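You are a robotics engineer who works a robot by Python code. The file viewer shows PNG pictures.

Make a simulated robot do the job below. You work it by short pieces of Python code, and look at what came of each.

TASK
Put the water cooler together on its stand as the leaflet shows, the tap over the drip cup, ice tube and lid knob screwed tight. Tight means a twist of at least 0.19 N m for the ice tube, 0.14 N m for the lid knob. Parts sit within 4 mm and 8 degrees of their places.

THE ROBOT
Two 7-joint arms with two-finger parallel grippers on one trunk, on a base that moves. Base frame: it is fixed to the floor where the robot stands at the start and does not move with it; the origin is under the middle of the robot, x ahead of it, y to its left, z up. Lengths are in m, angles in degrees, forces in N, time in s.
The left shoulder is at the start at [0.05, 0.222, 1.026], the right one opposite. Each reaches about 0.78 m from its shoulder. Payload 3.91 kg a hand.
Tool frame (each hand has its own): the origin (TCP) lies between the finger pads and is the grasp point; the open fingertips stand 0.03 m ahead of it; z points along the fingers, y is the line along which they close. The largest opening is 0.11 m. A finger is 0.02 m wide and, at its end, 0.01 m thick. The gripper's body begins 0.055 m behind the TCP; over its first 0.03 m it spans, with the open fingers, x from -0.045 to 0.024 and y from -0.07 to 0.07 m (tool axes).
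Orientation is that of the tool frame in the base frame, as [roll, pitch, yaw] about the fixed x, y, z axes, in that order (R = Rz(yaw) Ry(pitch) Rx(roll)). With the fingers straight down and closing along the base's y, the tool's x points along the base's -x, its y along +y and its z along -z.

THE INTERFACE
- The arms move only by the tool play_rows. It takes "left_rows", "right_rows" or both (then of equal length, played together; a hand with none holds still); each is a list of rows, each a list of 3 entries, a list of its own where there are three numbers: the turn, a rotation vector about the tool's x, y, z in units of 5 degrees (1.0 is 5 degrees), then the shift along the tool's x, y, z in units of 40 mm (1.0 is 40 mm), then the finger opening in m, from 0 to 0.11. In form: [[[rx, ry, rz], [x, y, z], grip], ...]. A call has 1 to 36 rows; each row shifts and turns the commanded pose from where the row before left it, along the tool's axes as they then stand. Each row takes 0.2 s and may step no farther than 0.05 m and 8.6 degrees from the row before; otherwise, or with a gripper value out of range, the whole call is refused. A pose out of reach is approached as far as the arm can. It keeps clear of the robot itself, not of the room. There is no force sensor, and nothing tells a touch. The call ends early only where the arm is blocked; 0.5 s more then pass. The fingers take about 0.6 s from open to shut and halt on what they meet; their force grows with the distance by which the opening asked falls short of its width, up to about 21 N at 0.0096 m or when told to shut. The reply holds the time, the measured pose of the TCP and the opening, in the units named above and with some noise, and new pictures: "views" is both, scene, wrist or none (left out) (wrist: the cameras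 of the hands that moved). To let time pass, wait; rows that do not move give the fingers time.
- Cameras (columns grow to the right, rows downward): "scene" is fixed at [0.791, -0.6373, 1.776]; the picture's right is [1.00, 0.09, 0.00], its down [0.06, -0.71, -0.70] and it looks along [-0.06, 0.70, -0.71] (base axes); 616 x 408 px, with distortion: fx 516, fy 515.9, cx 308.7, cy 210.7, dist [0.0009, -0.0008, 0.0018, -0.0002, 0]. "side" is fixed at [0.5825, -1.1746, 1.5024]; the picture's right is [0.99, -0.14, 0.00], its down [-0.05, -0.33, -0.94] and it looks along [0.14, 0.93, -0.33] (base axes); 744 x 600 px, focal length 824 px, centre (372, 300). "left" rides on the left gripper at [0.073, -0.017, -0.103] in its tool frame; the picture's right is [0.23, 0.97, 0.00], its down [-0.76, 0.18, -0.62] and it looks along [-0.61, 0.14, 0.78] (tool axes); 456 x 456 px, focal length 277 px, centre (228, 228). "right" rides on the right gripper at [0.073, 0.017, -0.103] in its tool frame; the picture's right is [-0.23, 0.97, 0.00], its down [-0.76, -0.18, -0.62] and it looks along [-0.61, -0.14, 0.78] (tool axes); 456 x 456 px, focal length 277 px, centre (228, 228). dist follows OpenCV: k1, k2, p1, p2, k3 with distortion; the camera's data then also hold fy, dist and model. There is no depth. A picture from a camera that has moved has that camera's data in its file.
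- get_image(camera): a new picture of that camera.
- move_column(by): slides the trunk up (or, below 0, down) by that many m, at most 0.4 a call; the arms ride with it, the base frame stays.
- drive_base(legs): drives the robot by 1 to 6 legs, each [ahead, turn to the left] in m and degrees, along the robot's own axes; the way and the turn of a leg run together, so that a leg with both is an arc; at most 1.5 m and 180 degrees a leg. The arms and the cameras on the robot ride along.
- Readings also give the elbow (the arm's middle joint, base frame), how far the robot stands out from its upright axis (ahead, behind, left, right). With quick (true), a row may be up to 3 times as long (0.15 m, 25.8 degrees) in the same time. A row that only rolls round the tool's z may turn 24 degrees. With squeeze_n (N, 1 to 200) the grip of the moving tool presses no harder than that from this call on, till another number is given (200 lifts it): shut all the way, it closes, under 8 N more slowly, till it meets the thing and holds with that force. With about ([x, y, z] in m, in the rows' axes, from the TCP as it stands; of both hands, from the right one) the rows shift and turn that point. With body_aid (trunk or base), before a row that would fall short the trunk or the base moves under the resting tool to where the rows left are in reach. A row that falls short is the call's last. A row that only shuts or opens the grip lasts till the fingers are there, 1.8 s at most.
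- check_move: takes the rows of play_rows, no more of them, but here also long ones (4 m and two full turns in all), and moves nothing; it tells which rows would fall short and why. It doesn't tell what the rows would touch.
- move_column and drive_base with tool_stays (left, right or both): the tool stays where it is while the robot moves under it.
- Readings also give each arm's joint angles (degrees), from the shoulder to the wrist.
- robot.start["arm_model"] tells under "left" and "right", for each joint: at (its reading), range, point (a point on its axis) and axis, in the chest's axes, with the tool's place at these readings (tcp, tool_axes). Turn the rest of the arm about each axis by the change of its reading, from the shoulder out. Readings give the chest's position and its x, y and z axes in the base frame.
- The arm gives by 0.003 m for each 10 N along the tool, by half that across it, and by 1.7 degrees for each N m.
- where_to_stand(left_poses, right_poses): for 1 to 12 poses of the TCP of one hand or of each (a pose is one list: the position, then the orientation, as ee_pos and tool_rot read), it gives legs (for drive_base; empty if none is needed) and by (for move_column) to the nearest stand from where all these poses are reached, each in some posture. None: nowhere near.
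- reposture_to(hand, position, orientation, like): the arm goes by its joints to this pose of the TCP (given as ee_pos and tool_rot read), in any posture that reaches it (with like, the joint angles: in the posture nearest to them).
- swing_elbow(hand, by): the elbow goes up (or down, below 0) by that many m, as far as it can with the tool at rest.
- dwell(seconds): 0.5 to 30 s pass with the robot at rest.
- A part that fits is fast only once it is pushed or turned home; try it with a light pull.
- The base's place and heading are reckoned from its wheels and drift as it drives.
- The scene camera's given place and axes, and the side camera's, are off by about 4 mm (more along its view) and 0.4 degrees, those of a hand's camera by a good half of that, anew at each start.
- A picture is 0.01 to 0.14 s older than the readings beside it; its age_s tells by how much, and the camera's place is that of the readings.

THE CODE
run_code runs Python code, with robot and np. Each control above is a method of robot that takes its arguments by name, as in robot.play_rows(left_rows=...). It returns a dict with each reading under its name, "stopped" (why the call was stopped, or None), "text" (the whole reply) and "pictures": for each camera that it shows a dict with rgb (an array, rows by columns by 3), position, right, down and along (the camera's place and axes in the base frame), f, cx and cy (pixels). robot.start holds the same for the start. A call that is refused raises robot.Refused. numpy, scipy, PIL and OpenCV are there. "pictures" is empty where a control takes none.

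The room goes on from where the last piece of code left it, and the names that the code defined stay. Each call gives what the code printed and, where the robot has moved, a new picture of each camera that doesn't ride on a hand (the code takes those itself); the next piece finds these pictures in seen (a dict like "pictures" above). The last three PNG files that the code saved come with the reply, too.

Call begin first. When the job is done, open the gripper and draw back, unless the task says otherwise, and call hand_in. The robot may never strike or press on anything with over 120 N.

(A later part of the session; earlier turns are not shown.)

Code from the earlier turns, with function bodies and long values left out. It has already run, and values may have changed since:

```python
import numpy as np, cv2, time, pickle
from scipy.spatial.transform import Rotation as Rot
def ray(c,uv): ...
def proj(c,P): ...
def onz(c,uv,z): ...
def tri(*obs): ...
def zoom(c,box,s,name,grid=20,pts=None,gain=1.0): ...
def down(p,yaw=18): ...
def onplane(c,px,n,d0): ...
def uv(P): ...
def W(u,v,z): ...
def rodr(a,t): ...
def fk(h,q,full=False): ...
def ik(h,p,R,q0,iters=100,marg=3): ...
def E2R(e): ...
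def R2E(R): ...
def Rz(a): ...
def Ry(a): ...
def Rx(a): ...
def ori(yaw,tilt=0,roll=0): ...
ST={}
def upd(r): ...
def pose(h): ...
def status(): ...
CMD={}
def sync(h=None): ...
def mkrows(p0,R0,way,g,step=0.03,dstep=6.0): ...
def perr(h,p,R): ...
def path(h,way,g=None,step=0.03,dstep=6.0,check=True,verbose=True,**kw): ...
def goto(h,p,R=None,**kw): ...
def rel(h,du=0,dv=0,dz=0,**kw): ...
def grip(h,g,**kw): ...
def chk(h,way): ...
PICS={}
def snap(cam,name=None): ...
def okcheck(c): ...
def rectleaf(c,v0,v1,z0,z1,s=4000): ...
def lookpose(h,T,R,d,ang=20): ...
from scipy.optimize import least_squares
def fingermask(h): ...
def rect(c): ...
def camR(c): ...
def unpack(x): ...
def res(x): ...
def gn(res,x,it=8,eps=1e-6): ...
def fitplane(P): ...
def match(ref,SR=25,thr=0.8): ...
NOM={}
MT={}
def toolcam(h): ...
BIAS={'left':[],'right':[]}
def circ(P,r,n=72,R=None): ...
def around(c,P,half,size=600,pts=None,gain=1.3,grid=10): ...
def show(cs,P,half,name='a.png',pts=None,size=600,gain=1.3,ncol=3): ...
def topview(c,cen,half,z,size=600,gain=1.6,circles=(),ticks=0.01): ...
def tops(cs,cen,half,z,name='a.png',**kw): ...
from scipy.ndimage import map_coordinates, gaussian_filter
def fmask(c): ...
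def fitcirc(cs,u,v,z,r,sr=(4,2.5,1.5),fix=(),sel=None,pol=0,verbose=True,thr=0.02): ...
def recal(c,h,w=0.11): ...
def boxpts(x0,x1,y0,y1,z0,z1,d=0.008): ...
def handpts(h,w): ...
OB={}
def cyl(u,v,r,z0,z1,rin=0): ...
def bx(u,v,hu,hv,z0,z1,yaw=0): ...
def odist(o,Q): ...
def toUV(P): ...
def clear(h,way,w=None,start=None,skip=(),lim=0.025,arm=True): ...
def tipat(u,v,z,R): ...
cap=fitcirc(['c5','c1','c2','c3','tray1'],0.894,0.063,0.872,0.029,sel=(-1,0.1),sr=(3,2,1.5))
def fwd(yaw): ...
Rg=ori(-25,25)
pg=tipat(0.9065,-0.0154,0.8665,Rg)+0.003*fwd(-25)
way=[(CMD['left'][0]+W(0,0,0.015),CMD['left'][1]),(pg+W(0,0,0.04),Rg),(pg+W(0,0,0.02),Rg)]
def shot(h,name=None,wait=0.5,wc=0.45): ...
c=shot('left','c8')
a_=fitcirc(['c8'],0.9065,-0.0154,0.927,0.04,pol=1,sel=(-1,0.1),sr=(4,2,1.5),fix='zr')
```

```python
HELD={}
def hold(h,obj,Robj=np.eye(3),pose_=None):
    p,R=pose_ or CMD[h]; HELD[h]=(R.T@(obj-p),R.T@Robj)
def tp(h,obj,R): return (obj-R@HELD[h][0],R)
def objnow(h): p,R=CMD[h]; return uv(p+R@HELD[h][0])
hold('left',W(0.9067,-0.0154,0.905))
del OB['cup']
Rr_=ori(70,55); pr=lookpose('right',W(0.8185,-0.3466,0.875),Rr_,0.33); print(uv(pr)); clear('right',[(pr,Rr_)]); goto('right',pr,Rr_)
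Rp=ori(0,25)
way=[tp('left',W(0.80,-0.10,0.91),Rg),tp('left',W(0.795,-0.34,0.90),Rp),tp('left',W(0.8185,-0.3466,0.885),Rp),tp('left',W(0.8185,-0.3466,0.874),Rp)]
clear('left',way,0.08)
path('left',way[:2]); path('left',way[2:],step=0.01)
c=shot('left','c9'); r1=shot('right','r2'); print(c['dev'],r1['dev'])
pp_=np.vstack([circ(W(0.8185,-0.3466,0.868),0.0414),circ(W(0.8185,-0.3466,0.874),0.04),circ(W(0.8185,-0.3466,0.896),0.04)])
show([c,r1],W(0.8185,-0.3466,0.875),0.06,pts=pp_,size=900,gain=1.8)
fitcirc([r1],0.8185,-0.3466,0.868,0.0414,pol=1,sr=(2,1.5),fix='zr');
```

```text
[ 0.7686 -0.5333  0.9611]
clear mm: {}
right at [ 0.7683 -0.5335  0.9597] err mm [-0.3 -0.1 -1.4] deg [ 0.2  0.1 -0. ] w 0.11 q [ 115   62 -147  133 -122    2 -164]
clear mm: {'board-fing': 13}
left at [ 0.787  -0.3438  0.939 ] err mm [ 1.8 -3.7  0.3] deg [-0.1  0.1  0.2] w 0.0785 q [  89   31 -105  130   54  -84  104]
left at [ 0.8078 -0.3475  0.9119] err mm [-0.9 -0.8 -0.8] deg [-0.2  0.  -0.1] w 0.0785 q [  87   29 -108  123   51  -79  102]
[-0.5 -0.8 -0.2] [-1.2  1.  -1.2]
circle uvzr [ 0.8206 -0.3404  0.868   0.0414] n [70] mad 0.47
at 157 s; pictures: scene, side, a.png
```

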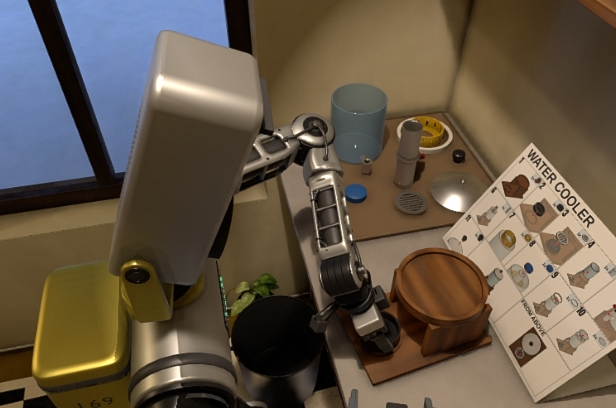

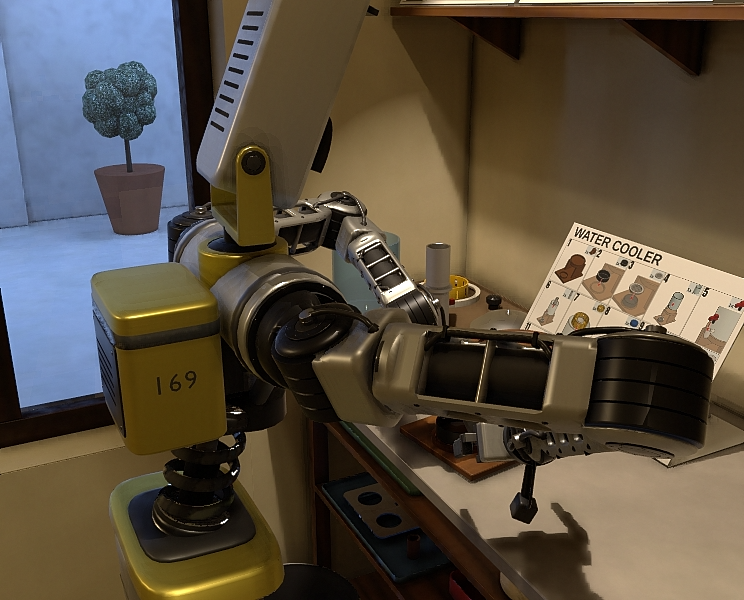

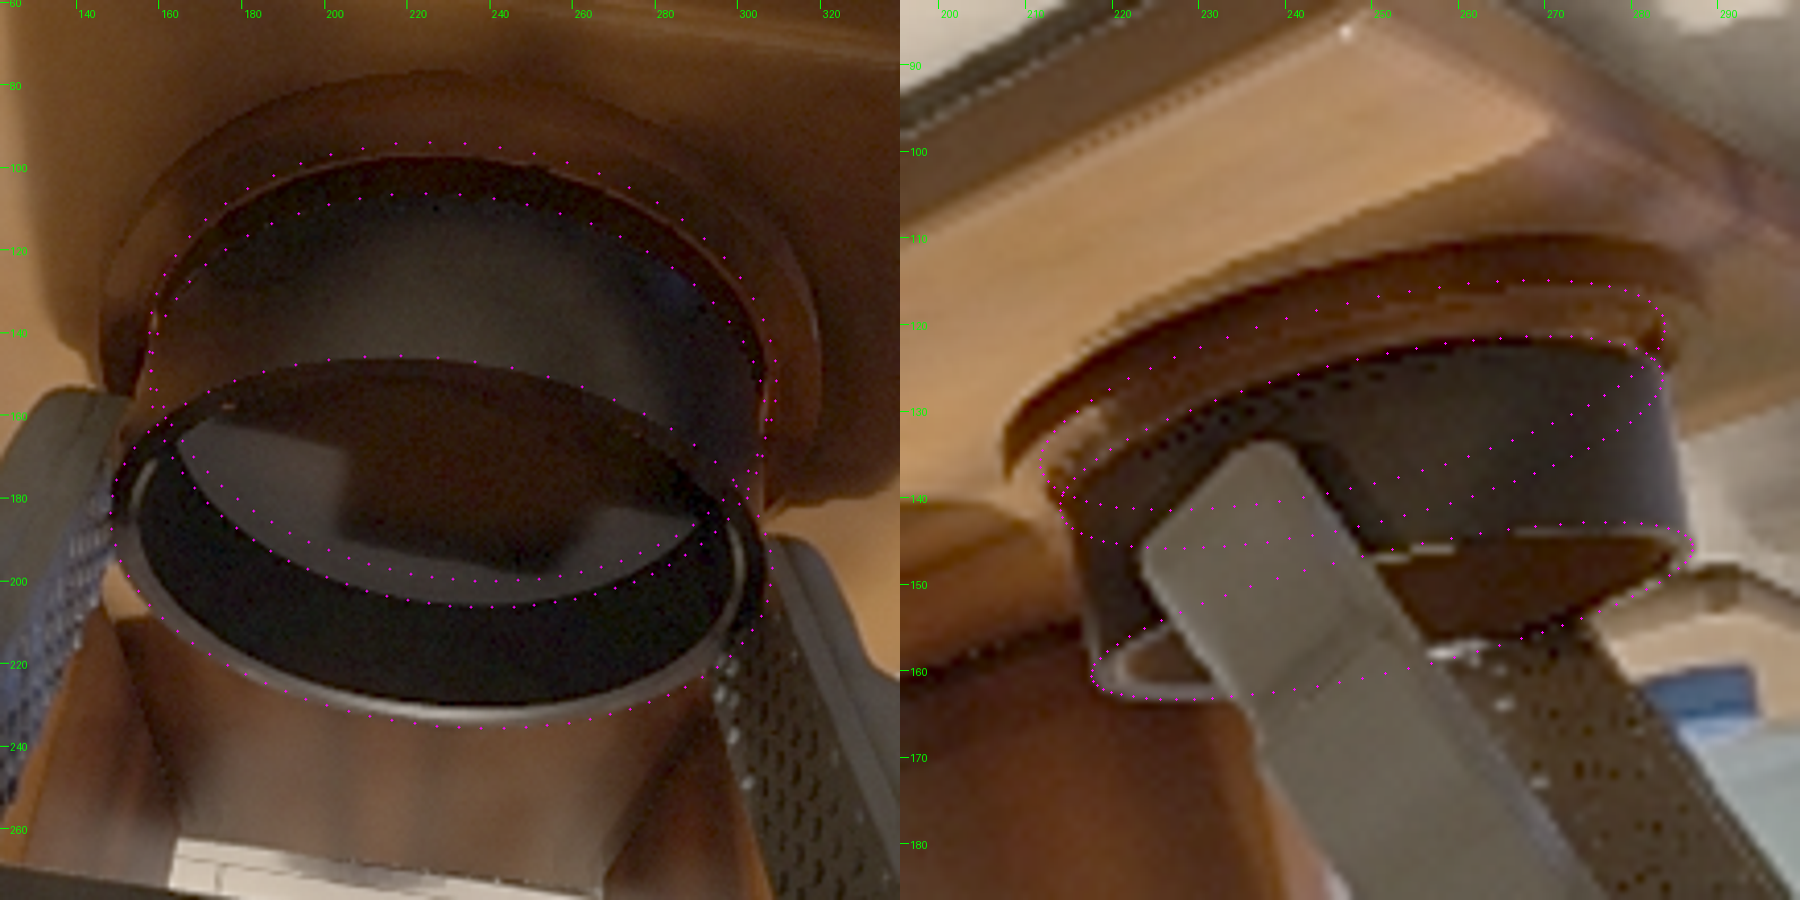

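```python
path('left',[tp('left',W(0.8187,-0.3466,0.8632),Rp)],step=0.003)
c=shot('left','c10'); r1=shot('right','r3'); print(c['dev'],r1['dev'])
pp_=np.vstack([circ(W(0.8185,-0.3466,0.869),0.0414),circ(W(0.8185,-0.3466,0.8852),0.04)])
show([c,r1],W(0.8185,-0.3466,0.875),0.06,pts=pp_,size=900,gain=1.8)
```

```text
left at [ 0.8085 -0.3477  0.9059] err mm [-0.3 -1.   4. ] deg [ 0.2 -0.  -0. ] w 0.0785 q [  86   29 -108  123   50  -79  102]
[-0.1 -1.   2.8] [-1.5  0.9 -1. ]
at 159 s; pictures: scene, side, a.png
```

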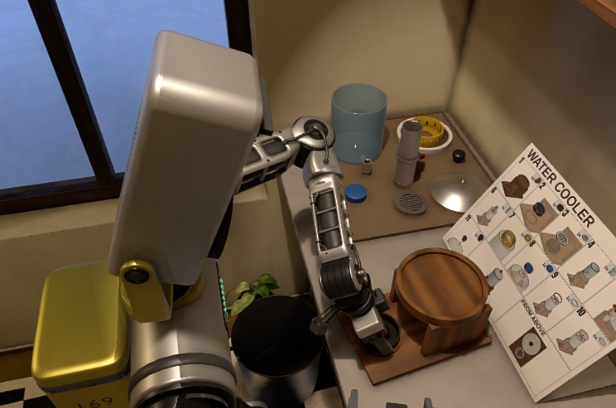

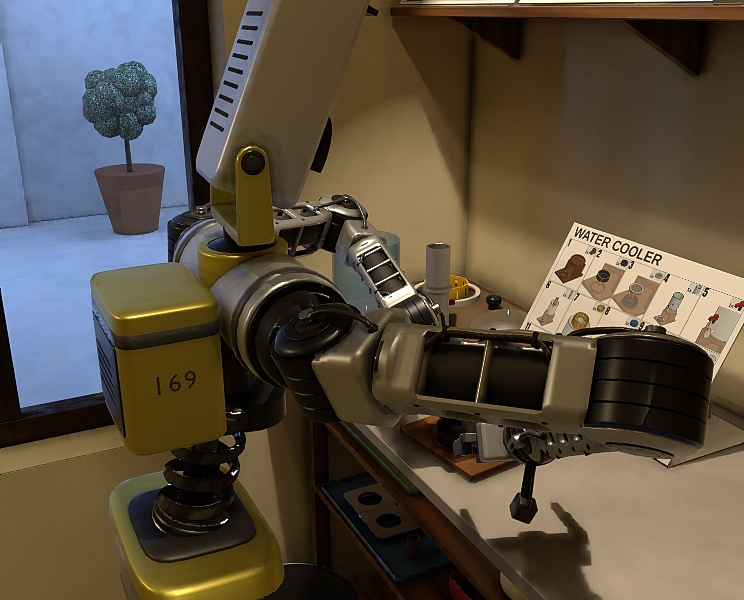

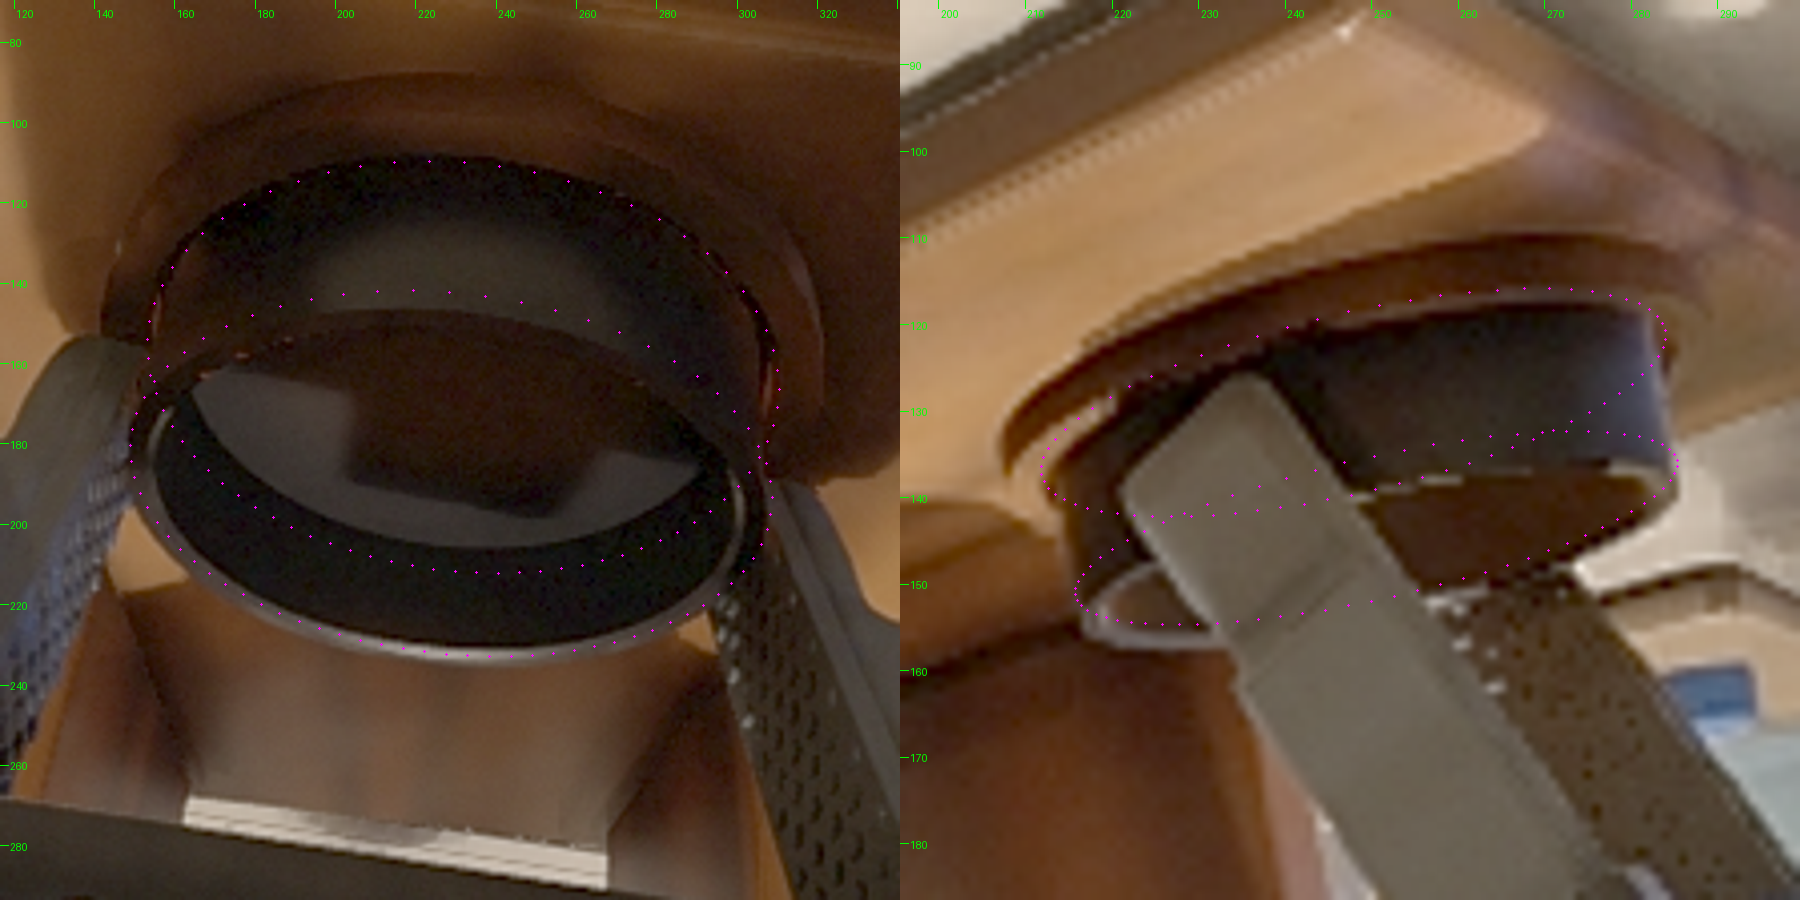

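```python
rel('left',dz=0.0025,step=0.003)
grip('left',0.1)
path('left',[(CMD['left'][0]+W(-0.02,0,0.04),Rp)],step=0.015)
c=shot('left','c11'); r1=shot('right','r4')
goto('left',W(0.80,-0.30,1.02),ori(-25,10)); c2=shot('left','c12')
a_=fitcirc([c,c2],0.8185,-0.3466,0.888,0.04,pol=1,sel=(-1,0.1),sr=(4,2,1.5),fix='r')
b_=fitcirc([c,c2,r1],0.8185,-0.3466,0.888,0.0365,sr=(2,1.5))
pp_=np.vstack([circ(W(*a_[:3]),0.04)])
show([c,c2,r1],W(0.8185,-0.3466,0.875),0.06,pts=pp_,size=600,gain=1.8)
```

```text
left at [ 0.8086 -0.3478  0.906 ] err mm [-0.2 -1.1  1.6] deg [ 0.1  0.  -0.1] w 0.0785 q [  86   29 -108  123   50  -79  102]
left width 0.1006
left at [ 0.7881 -0.3474  0.9449] err mm [-0.7 -0.8  0.5] deg [-0.  0. -0.] w 0.1006 q [  91   30 -105  129   57  -84  104]
left at [ 0.7995 -0.3001  1.0212] err mm [-0.5 -0.1  1.2] deg [-0.  -0.2 -0.1] w 0.1006 q [101  43 -97 124  89 -80  55]
circle uvzr [ 0.8159 -0.3454  0.886   0.04  ] n [46, 56] mad 0.64
circle uvzr [ 0.8177 -0.3465  0.8888  0.0361] n [73, 118, 110] mad 0.44
at 165 s; pictures: scene, side, a.png
```

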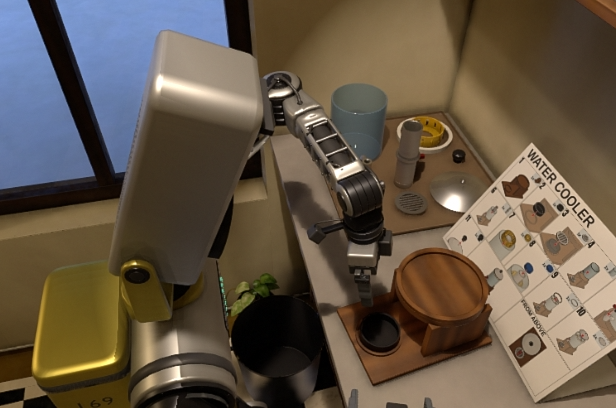

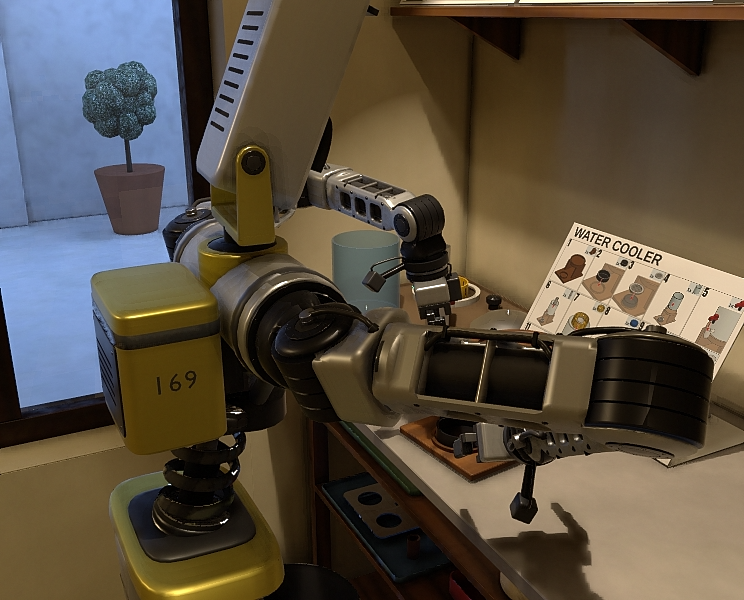

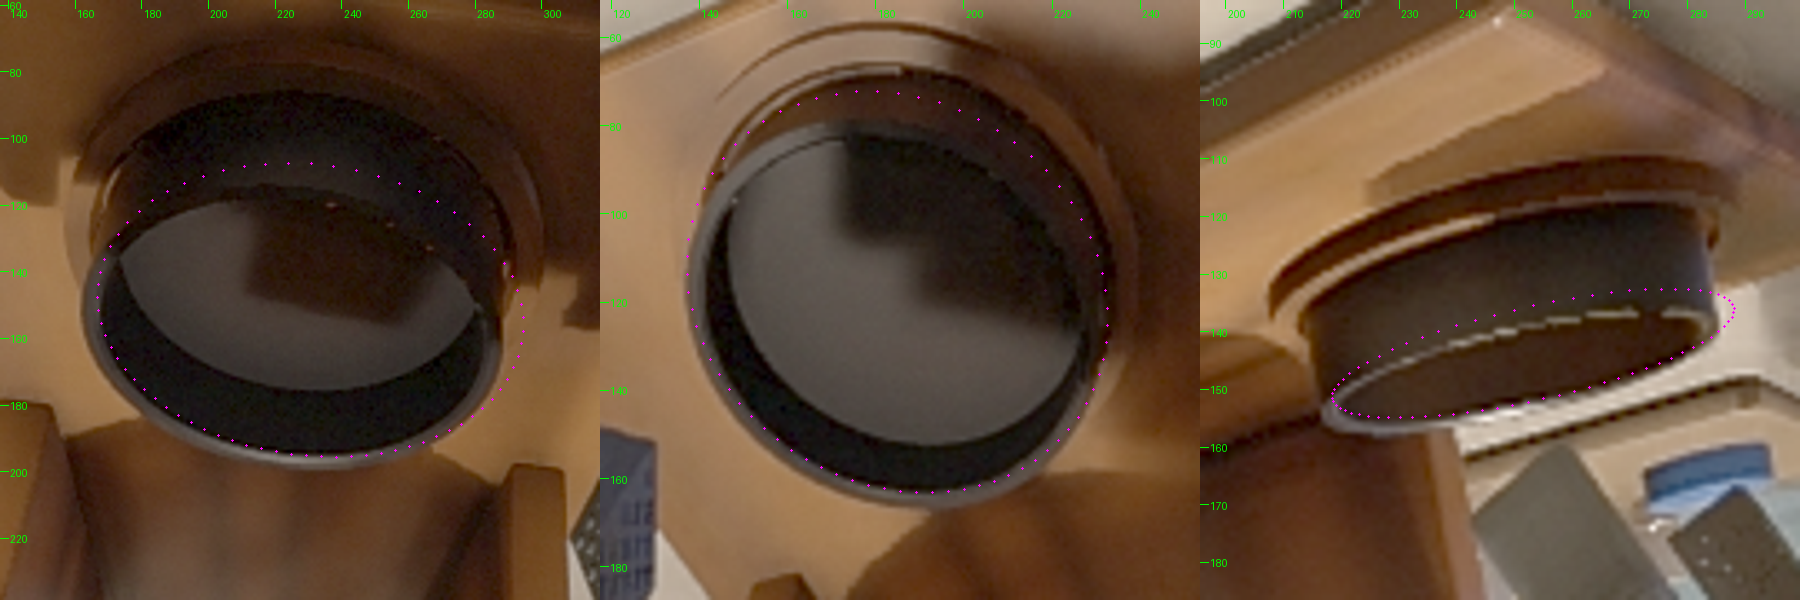

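```python
def fitc3(cs,x0,sr=(2,1.5,1),fix=(),sel=None,pol=0,thr=0.02,verbose=True):
    """x0: u,v,z,r,tu,tv (slopes dz/du, dz/dv)"""
    cs=[PICS[c] if isinstance(c,str) else c for c in cs]
    x=np.array(list(x0)+[0]*(6-len(x0)),float); a=np.linspace(0,2*np.pi,160,endpoint=False)
    ims=[[gaussian_filter(np.log(c['rgb'][...,k].astype(float)+15),0.6) for k in range(3)] for c in cs]; ms=[fmask(c) for c in cs]
    free=[i for i in range(6) if 'uvzrab'[i] not in fix]
    for s in sr:
        obs=[]
        for c,im,mk in zip(cs,ims,ms):
            p=proj(c,cpts(x,a)); t=proj(c,cpts(x,a+0.01))-p; n=np.c_[t[:,1],-t[:,0]]; n/=np.linalg.norm(n,axis=1)[:,None]
            n*=np.sign(((p-p.mean(0))*n).sum(1))[:,None]
            ts=np.arange(-s-0.25,s+0.26,0.125); q=p[:,None]+ts[None,:,None]*n[:,None]
            pr=np.array([map_coordinates(i,[q[...,1],q[...,0]],order=3,mode='nearest') for i in im])
            gg=np.gradient(pr,0.125,axis=2)
            g=np.linalg.norm(gg,axis=0) if pol==0 else pol*gg.sum(0)/1.7
            k=g.argmax(1); ok=(k>0)&(k<len(ts)-1)&(g.max(1)>thr)&(map_coordinates(mk,[p[:,1],p[:,0]],order=0)>0)
            if sel:
                cu=uv(c['position']); az=np.arctan2(cu[1]-x[1],cu[0]-x[0]); co_=np.cos(a-az); ok&=(co_>=sel[0])&(co_<=sel[1])
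            obs.append((c,a[ok],n[ok],(p+ts[k][:,None]*n)[ok]))
        def f(y):
            xx=x.copy(); xx[free]=y
            return np.concatenate([((proj(c,cpts(xx,aa))-q)*n).sum(1) for c,aa,n,q in obs])
        so=least_squares(f,x[free],loss='cauchy',f_scale=0.4,x_scale=np.array([.001]*4+[.02]*2)[free]); x[free]=so.x
    if verbose: print('circle uvzr',x[:4].round(4),'tilt deg',np.degrees(x[4:]).round(1),'n',[len(o[1]) for o in obs],'mad',np.median(np.abs(so.fun)).round(2))
    return x
def cpts(x,a=np.linspace(0,2*np.pi,60,endpoint=False)):
    x=list(x)+[0]*(6-len(x)); R=Rot.from_rotvec([x[5],-x[4],0]).as_matrix()
    return (np.c_[x[3]*np.cos(a),x[3]*np.sin(a),0*a]@R.T+np.array(x[:3]))@Rz(18.2).T
Rr_=ori(60,50); pr=lookpose('right',W(0.8185,-0.3466,0.875),Rr_,0.21,ang=22); print(uv(pr)); 
goto('left',W(0.80,-0.20,1.02),ori(-25,10))
clear('right',[(pr,Rr_)]); goto('right',pr,Rr_); r5=shot('right','r5')
Rl=ori(-60,50); pl=lookpose('left',W(0.8185,-0.3466,0.875),Rl,0.24,ang=22); clear('left',[(pl,Rl)]); goto('left',pl,Rl); c13=shot('left','c13')
x_=fitc3(['c11','c12','r4','r5','c13'],[0.8185,-0.3466,0.889,0.0365],pol=1,sel=(-1,-0.1))
x2=fitc3(['c11','c12','r4','r5','c13'],[0.8185,-0.3466,0.889,0.0365])
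show(['r5','c13'],W(0.8185,-0.3466,0.875),0.06,pts=cpts(x_),size=900,gain=1.8)
x3=fitc3(['s1','s2','s3','r1'],[0.8185,-0.3466,0.8686,0.0414],pol=1,sel=(-1,0),fix='ab')
x4=fitc3(['s1','s2','s3','r1'],[0.8185,-0.3466,0.865,0.040],pol=-1,sel=(-1,0),fix='ab')
show(['r1','s3'],W(0.8185,-0.3466,0.868),0.06,'b.png',pts=np.vstack([cpts(x3),cpts(x4)]),size=900,gain=1.8)
```

```text
[ 0.7963 -0.4191  0.9296]
left at [ 0.8007 -0.1988  1.0206] err mm [0.7 1.2 0.6] deg [-0.2  0.2 -0.1] w 0.1006 q [100  64 -96 126  90 -82  37]
clear mm: {'legs-fing': 20}
right at [ 0.7963 -0.4198  0.9291] err mm [ 0.  -0.7 -0.5] deg [ 0.1  0.  -0. ] w 0.11 q [  74   42 -103  127 -150   38 -130]
clear mm: {}
left at [ 0.7807 -0.2489  0.9377] err mm [-1.3  0.5 -1.2] deg [ 0.2  0.2 -0.1] w 0.1006 q [  77   79 -105  132   77  -22  -10]
circle uvzr [ 0.8174 -0.3449  0.8885  0.0373] tilt deg [-1.4 -1.6] n [45, 65, 75, 72, 61] mad 0.22
circle uvzr [ 0.8178 -0.3469  0.8886  0.0366] tilt deg [-1.4 -0.3] n [97, 141, 151, 148, 134] mad 0.35
circle uvzr [ 0.8187 -0.3468  0.8675  0.0416] tilt deg [0. 0.] n [59, 80, 74, 77] mad 0.14
circle uvzr [ 0.8185 -0.347   0.8643  0.0409] tilt deg [0. 0.] n [71, 80, 78, 80] mad 0.32
at 170 s; pictures: scene, side, a.png, b.png
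```

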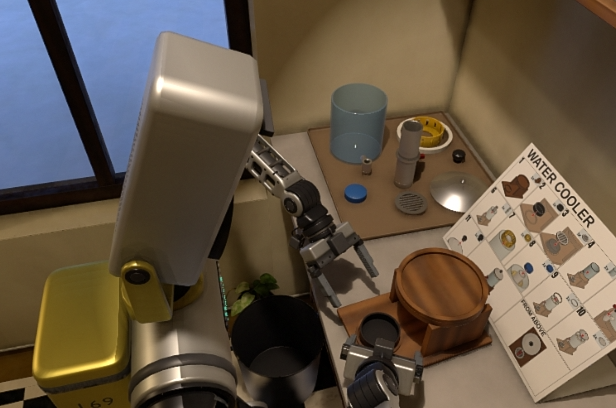

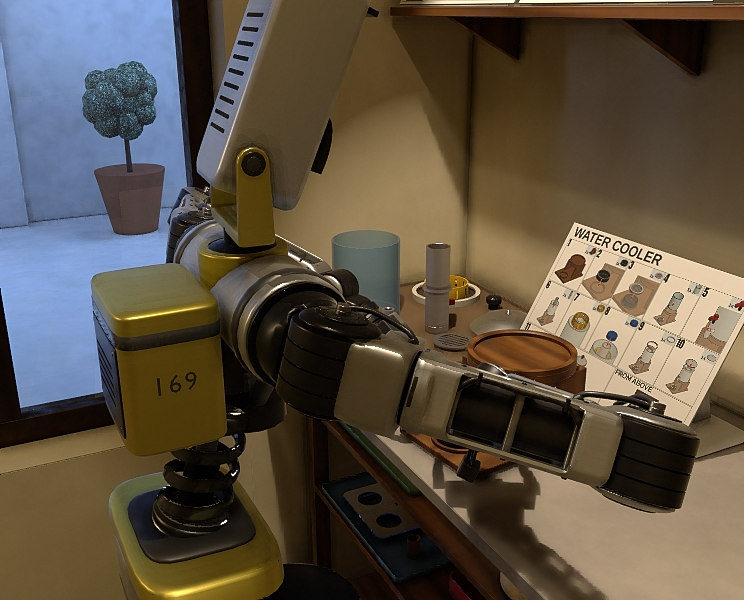

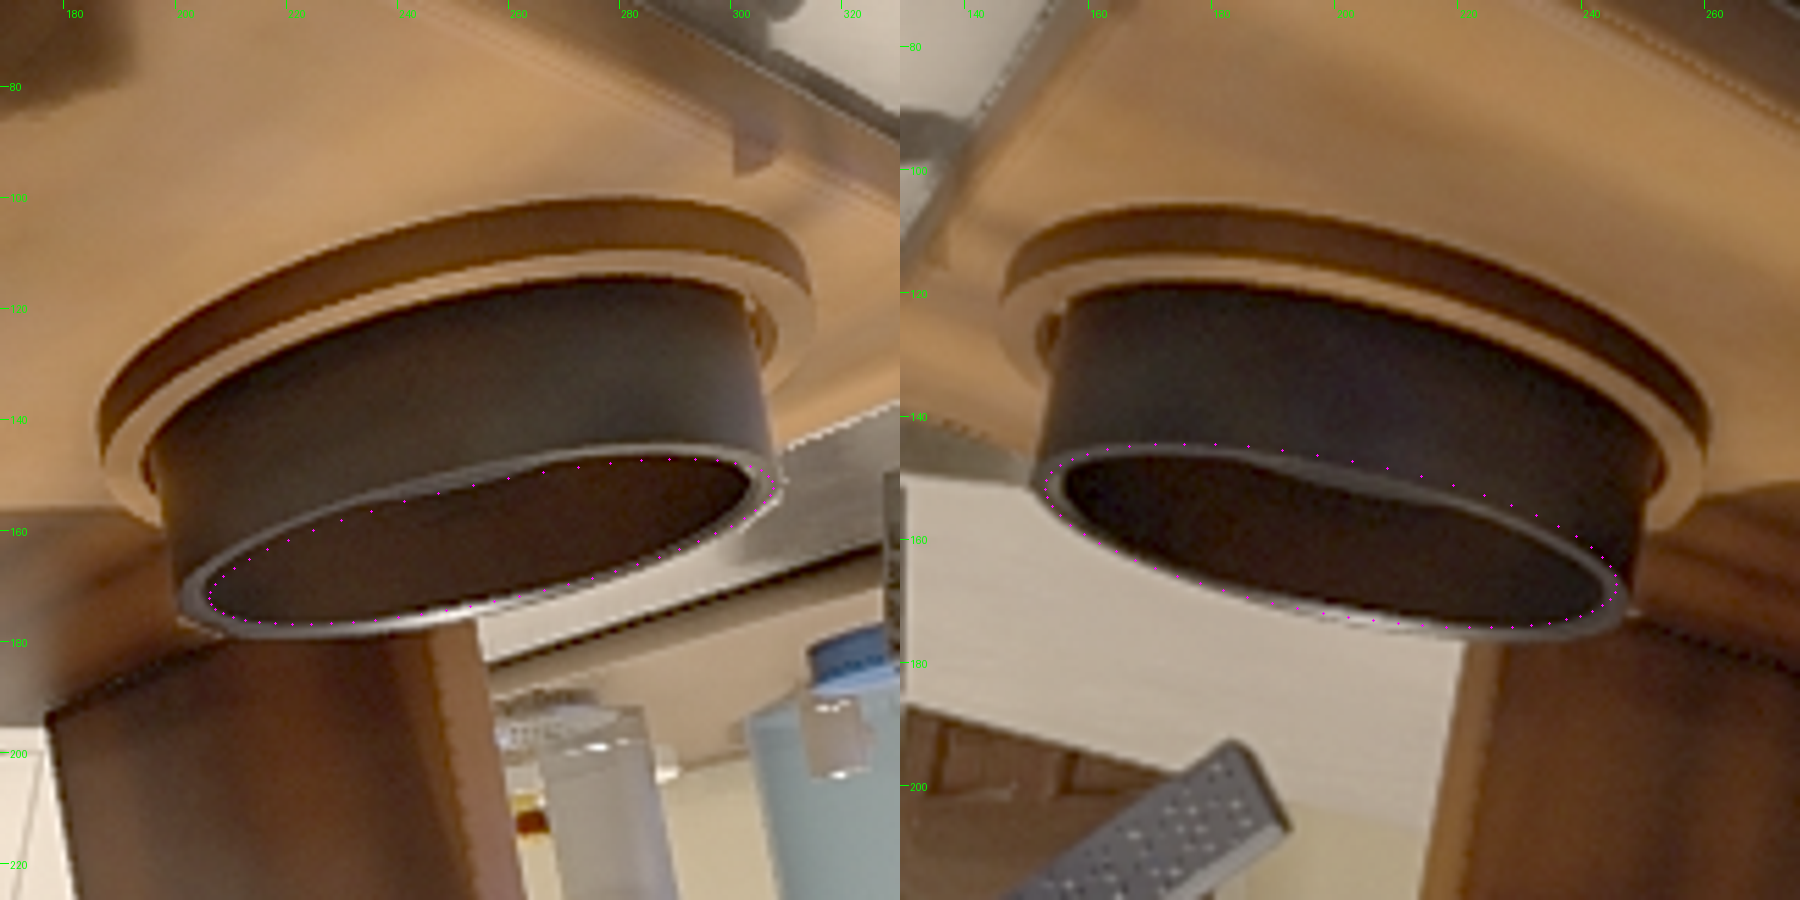

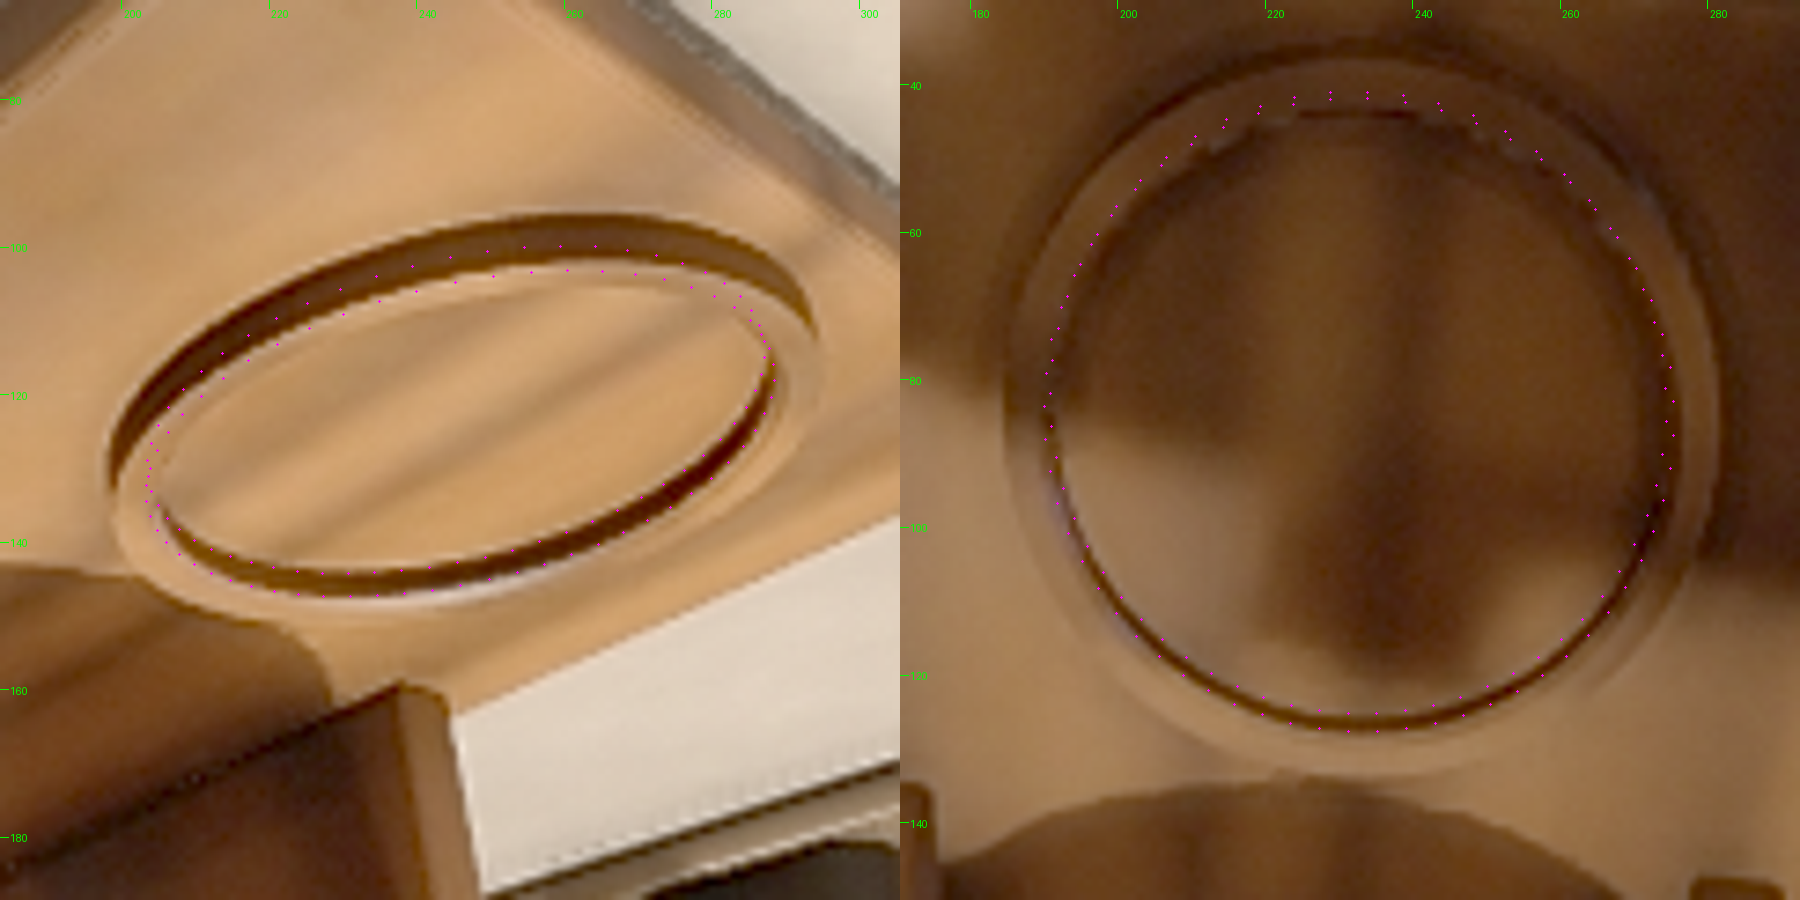

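```python
OB['cup']=cyl(0.8183,-0.3467,0.04,0.864,0.889); OB['board']=bx(0.90,-0.336,0.128,0.089,0.84,0.866,7.2); OB['tray']=bx(1.05,0.14,0.22,0.23,0.84,0.853)
P,e=tri((PICS['tray1'],(245,257.5)),(PICS['tray2'],(326,98))); print(uv(P),e)
q=uv(P); tt=fitc3(['tray1','tray2'],[q[0],q[1],q[2],0.025],fix='ab',sr=(4,3,2,1.5),sel=(-1,0.2))
show(['tray1','tray2'],W(*tt[:3]),0.05,pts=cpts(tt))
OB['tube']=cyl(tt[0],tt[1],0.026,0.85,tt[2]); OB['flange']=cyl(tt[0],tt[1],0.031,0.94,0.96)
for yaw in (20,30,40):
  for tilt in (20,25,30):
    Rg=ori(yaw,tilt); pg=tipat(1.0222,0.0028,0.8595,Rg)+0.002*fwd(yaw); print(yaw,tilt,end=' ')
    clear('left',[(pg,Rg)],0.1,start=(pg+W(0,0,0.04),Rg),skip=('grate','tray','counter'))
    Rp=ori(yaw+6.7,tilt); pp=tipat(0.8183,-0.3467,0.887,Rp)+0.002*fwd(yaw);  print('    place',end=' ')
    clear('left',[(pp,Rp)],0.1,start=(pp+W(0,0,0.02),Rp),skip=('cup','board','counter'))
```

```text
[1.0298 0.0867 1.0402] [array([-0.6, -0.6]), array([0.8, 1.2])]
circle uvzr [1.0347 0.0936 1.0331 0.0246] tilt deg [0. 0.] n [79, 88] mad 0.33
20 20 clear mm: {'flange-body': -1, 'tube-body': 4, 'tube-fing': 12, 'flange-fing': 19}
    place clear mm: {'standtop-body': 13, 'legs-body': 25}
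20 25 clear mm: {'flange-body': 7, 'tube-body': 12, 'tube-fing': 12, 'flange-fing': 22}
    place clear mm: {'standtop-body': 21}
20 30 clear mm: {'tube-fing': 12, 'flange-body': 15, 'tube-body': 20}
    place clear mm: {}
30 20 clear mm: {'flange-body': 10, 'tube-body': 15, 'tube-fing': 20}
    place clear mm: {'standtop-body': 4, 'legs-fing': 17, 'legs-body': 19}
30 25 clear mm: {'flange-body': 18, 'tube-fing': 21, 'tube-body': 23}
    place clear mm: {'standtop-body': 12, 'legs-fing': 17, 'legs-body': 23}
30 30 clear mm: {'tube-fing': 21}
    place clear mm: {'legs-fing': 18, 'standtop-body': 21}
40 20 clear mm: {'flange-body': 22}
    place clear mm: {'standtop-body': -4, 'legs-fing': 10, 'legs-body': 15, 'standtop-fing': 18}
40 25 clear mm: {}
    place clear mm: {'standtop-body': 1, 'legs-fing': 10, 'legs-body': 18, 'standtop-fing': 23}
40 30 clear mm: {}
    place clear mm: {'standtop-body': 9, 'legs-fing': 10, 'legs-body': 22}
at 170 s; pictures: a.png
```

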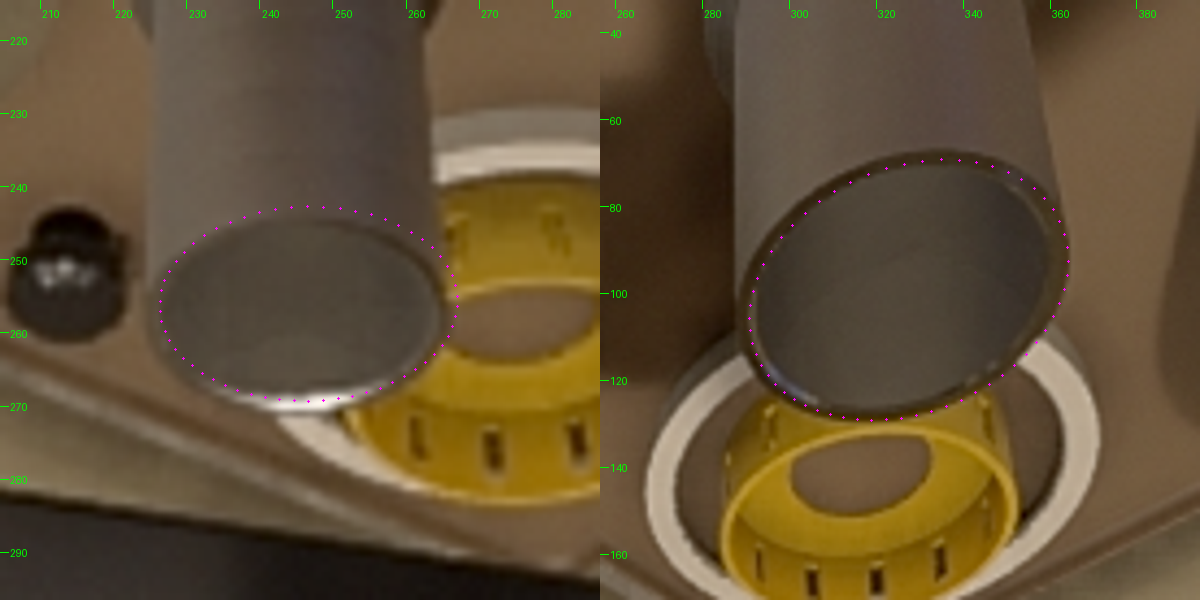

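```python
OB['tube']=cyl(1.031,0.088,0.026,0.85,1.04); OB['flange']=cyl(1.031,0.088,0.031,0.93,0.96)
goto('right',W(0.78,-0.56,0.97),ori(60,45)); goto('right',W(0.83,-0.62,0.98),ori(70,40))
Rg=ori(30,27); pg=tipat(1.0222,0.0028,0.8600,Rg)+0.002*fwd(30)
Rp=ori(36.7,27); pp=tipat(0.8183,-0.3467,0.89,Rp)
chk('left',[(W(0.78,-0.27,0.98),ori(0,27)),(pp+W(-0.02,0,0.03),Rp),(pp,Rp)])
way=[(W(0.80,-0.2,0.99),ori(-20,30)),(W(0.93,-0.06,0.97),Rg),(pg+W(0,0,0.03),Rg)]
clear('left',way); path('left',way,g=0.098)
c=shot('left','g1'); print(c['dev'])
g1=fitc3([c],[1.0222,0.0028,0.8655,0.0306],pol=1,fix='zrab'); g2=fitc3([c],[1.0222,0.0028,0.8655,0.0415],fix='zrab',sel=(-1,0))
zoom(c,(0,0,456,300),3,'a.png',gain=1.5,pts=proj(c,np.vstack([cpts(g2),cpts([1.031,0.088,0.853,0.025])])))
tops([c],(1.0222,0.0028),0.05,0.8655,'b.png',size=800)
```

```text
right at [ 0.7806 -0.5609  0.9683] err mm [ 0.6 -0.9 -1.7] deg [ 0.3 -0.2 -0.1] w 0.11 q [  97   72 -117  136 -112   29 -169]
CHECK FAILED right hand would fall short: row 1, 2, 3 (row 1: joint 3, 7 at its end (1 is at the shoulder); short by 0.013 m and 2.0 degrees; another posture of the arm reaches the last pose; with body_aid the robot looks for a place from which the rows are in reach)
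Traceback (most recent call last):
  File "code38", line 3, in <module>
    goto('right',W(0.78,-0.56,0.97),ori(60,45)); goto('right',W(0.83,-0.62,0.98),ori(70,40))
                                                 ~~~~^^^^^^^^^^^^^^^^^^^^^^^^^^^^^^^^^^^^^^^
RuntimeError: check
at 172 s; pictures: scene, side
```

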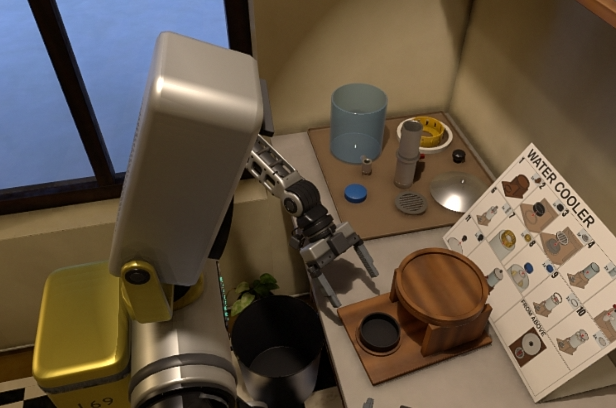

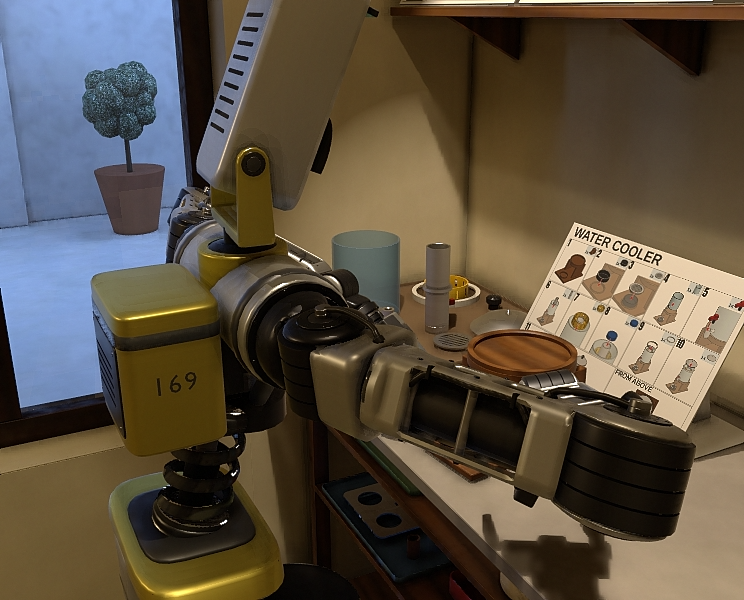

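```python
goto('right',W(0.76,-0.68,1.08),ori(20,25))
p,R=CMD['right']; q=np.array(ST['right_joint angles']); q2=q.copy(); q2[4]+=180; q2[5]*=-1; q2[6]+=180; print(q,q2)
r=upd(robot.reposture_to(hand='right',position=list(map(float,p)),orientation=list(map(float,R2E(R))),like=list(map(float,q2))))
print(perr('right',p,R)); status()
```

```text
right at [ 0.7605 -0.6816  1.0808] err mm [ 0.5 -1.6  0.8] deg [-0.2 -0.2 -0. ] w 0.11 q [ 117   85  -99  141  -89   80 -142]
[ 117.1   84.9  -98.6  141.3  -89.4   79.7 -142.1] [117.1  84.9 -98.6 141.3  90.6 -79.7  37.9]
(array([0.0005, 0.0011, 0.0002]), array([-0.1237,  0.1572, -0.    ]))
t 178.4 base uv [ 0.4237 -0.4219] hd 0.4 chest z 1.1871 out [0.427, 0.293, 0.574, 0.578]
left uvz [ 0.7809 -0.2489  0.9379] z [ 0.381 -0.66  -0.647] y [ 0.866  0.5   -0.   ] w 0.1006 q [74.4, 78.8, -103.0, 131.2, 76.4, -21.7, -10.1] elb [0.545 0.088 1.162]
right uvz [ 0.7609 -0.6791  1.0802] z [ 0.394  0.143 -0.908] y [-0.342  0.94   0.   ] w 0.11 q [107.2, 85.0, -90.0, 141.5, 89.3, -79.7, 38.2] elb [ 0.517 -0.935  1.199]
at 178 s; pictures: scene, side
```

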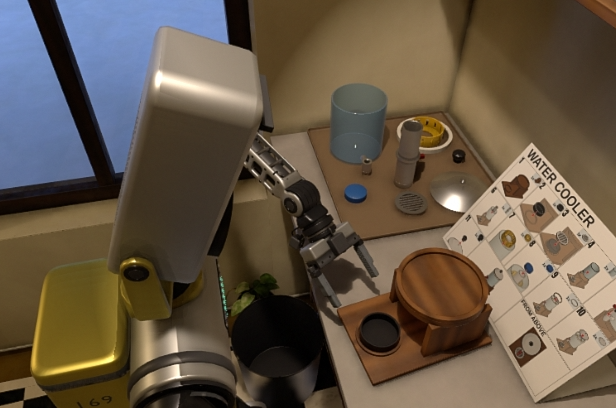

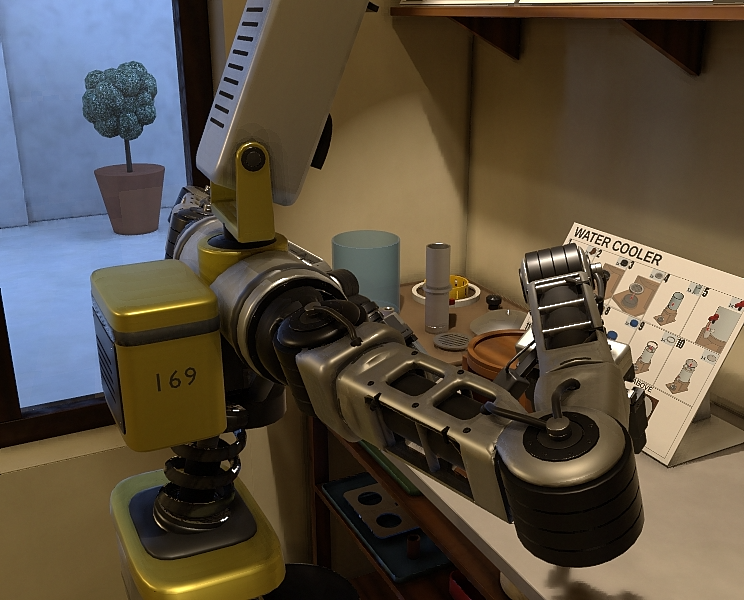

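```python
Rg=ori(30,27); pg=tipat(1.0222,0.0028,0.8600,Rg)+0.002*fwd(30)
Rp=ori(36.7,27); pp=tipat(0.8183,-0.3467,0.89,Rp)
chk('left',[(W(0.78,-0.27,0.98),ori(0,27)),(pp+W(-0.02,0,0.03),Rp),(pp,Rp)])
way=[(W(0.80,-0.2,0.99),ori(-20,30)),(W(0.93,-0.06,0.97),Rg),(pg+W(0,0,0.03),Rg)]
clear('left',way); path('left',way,g=0.098)
c=shot('left','g1'); print(c['dev'])
g1=fitc3([c],[1.0222,0.0028,0.8655,0.0306],pol=1,fix='zrab'); g2=fitc3([c],[1.0222,0.0028,0.8655,0.0415],fix='zrab',sel=(-1,0))
zoom(c,(0,0,456,300),3,'a.png',gain=1.5,pts=proj(c,np.vstack([cpts(g2),cpts([1.031,0.088,0.853,0.025])])))
tops([c],(1.0222,0.0028),0.05,0.8655,'b.png',size=800)
```

```text
14 every row is in reach
clear mm: {'tube-fing': 14, 'tube-body': 21, 'grate-fing': 22, 'flange-fing': 24}
left at [ 1.0103 -0.0015  0.9184] err mm [-1.9  1.5  1.7] deg [-0.  -0.   0.1] w 0.0985 q [ 80  53 -92  72  65 -63  57]
[-1.   1.   1.7]
circle uvzr [1.022  0.0023 0.8655 0.0306] tilt deg [0. 0.] n [116] mad 0.38
circle uvzr [1.0212 0.0014 0.8655 0.0415] tilt deg [0. 0.] n [80] mad 0.19
at 184 s; pictures: scene, side, a.png, b.png
```

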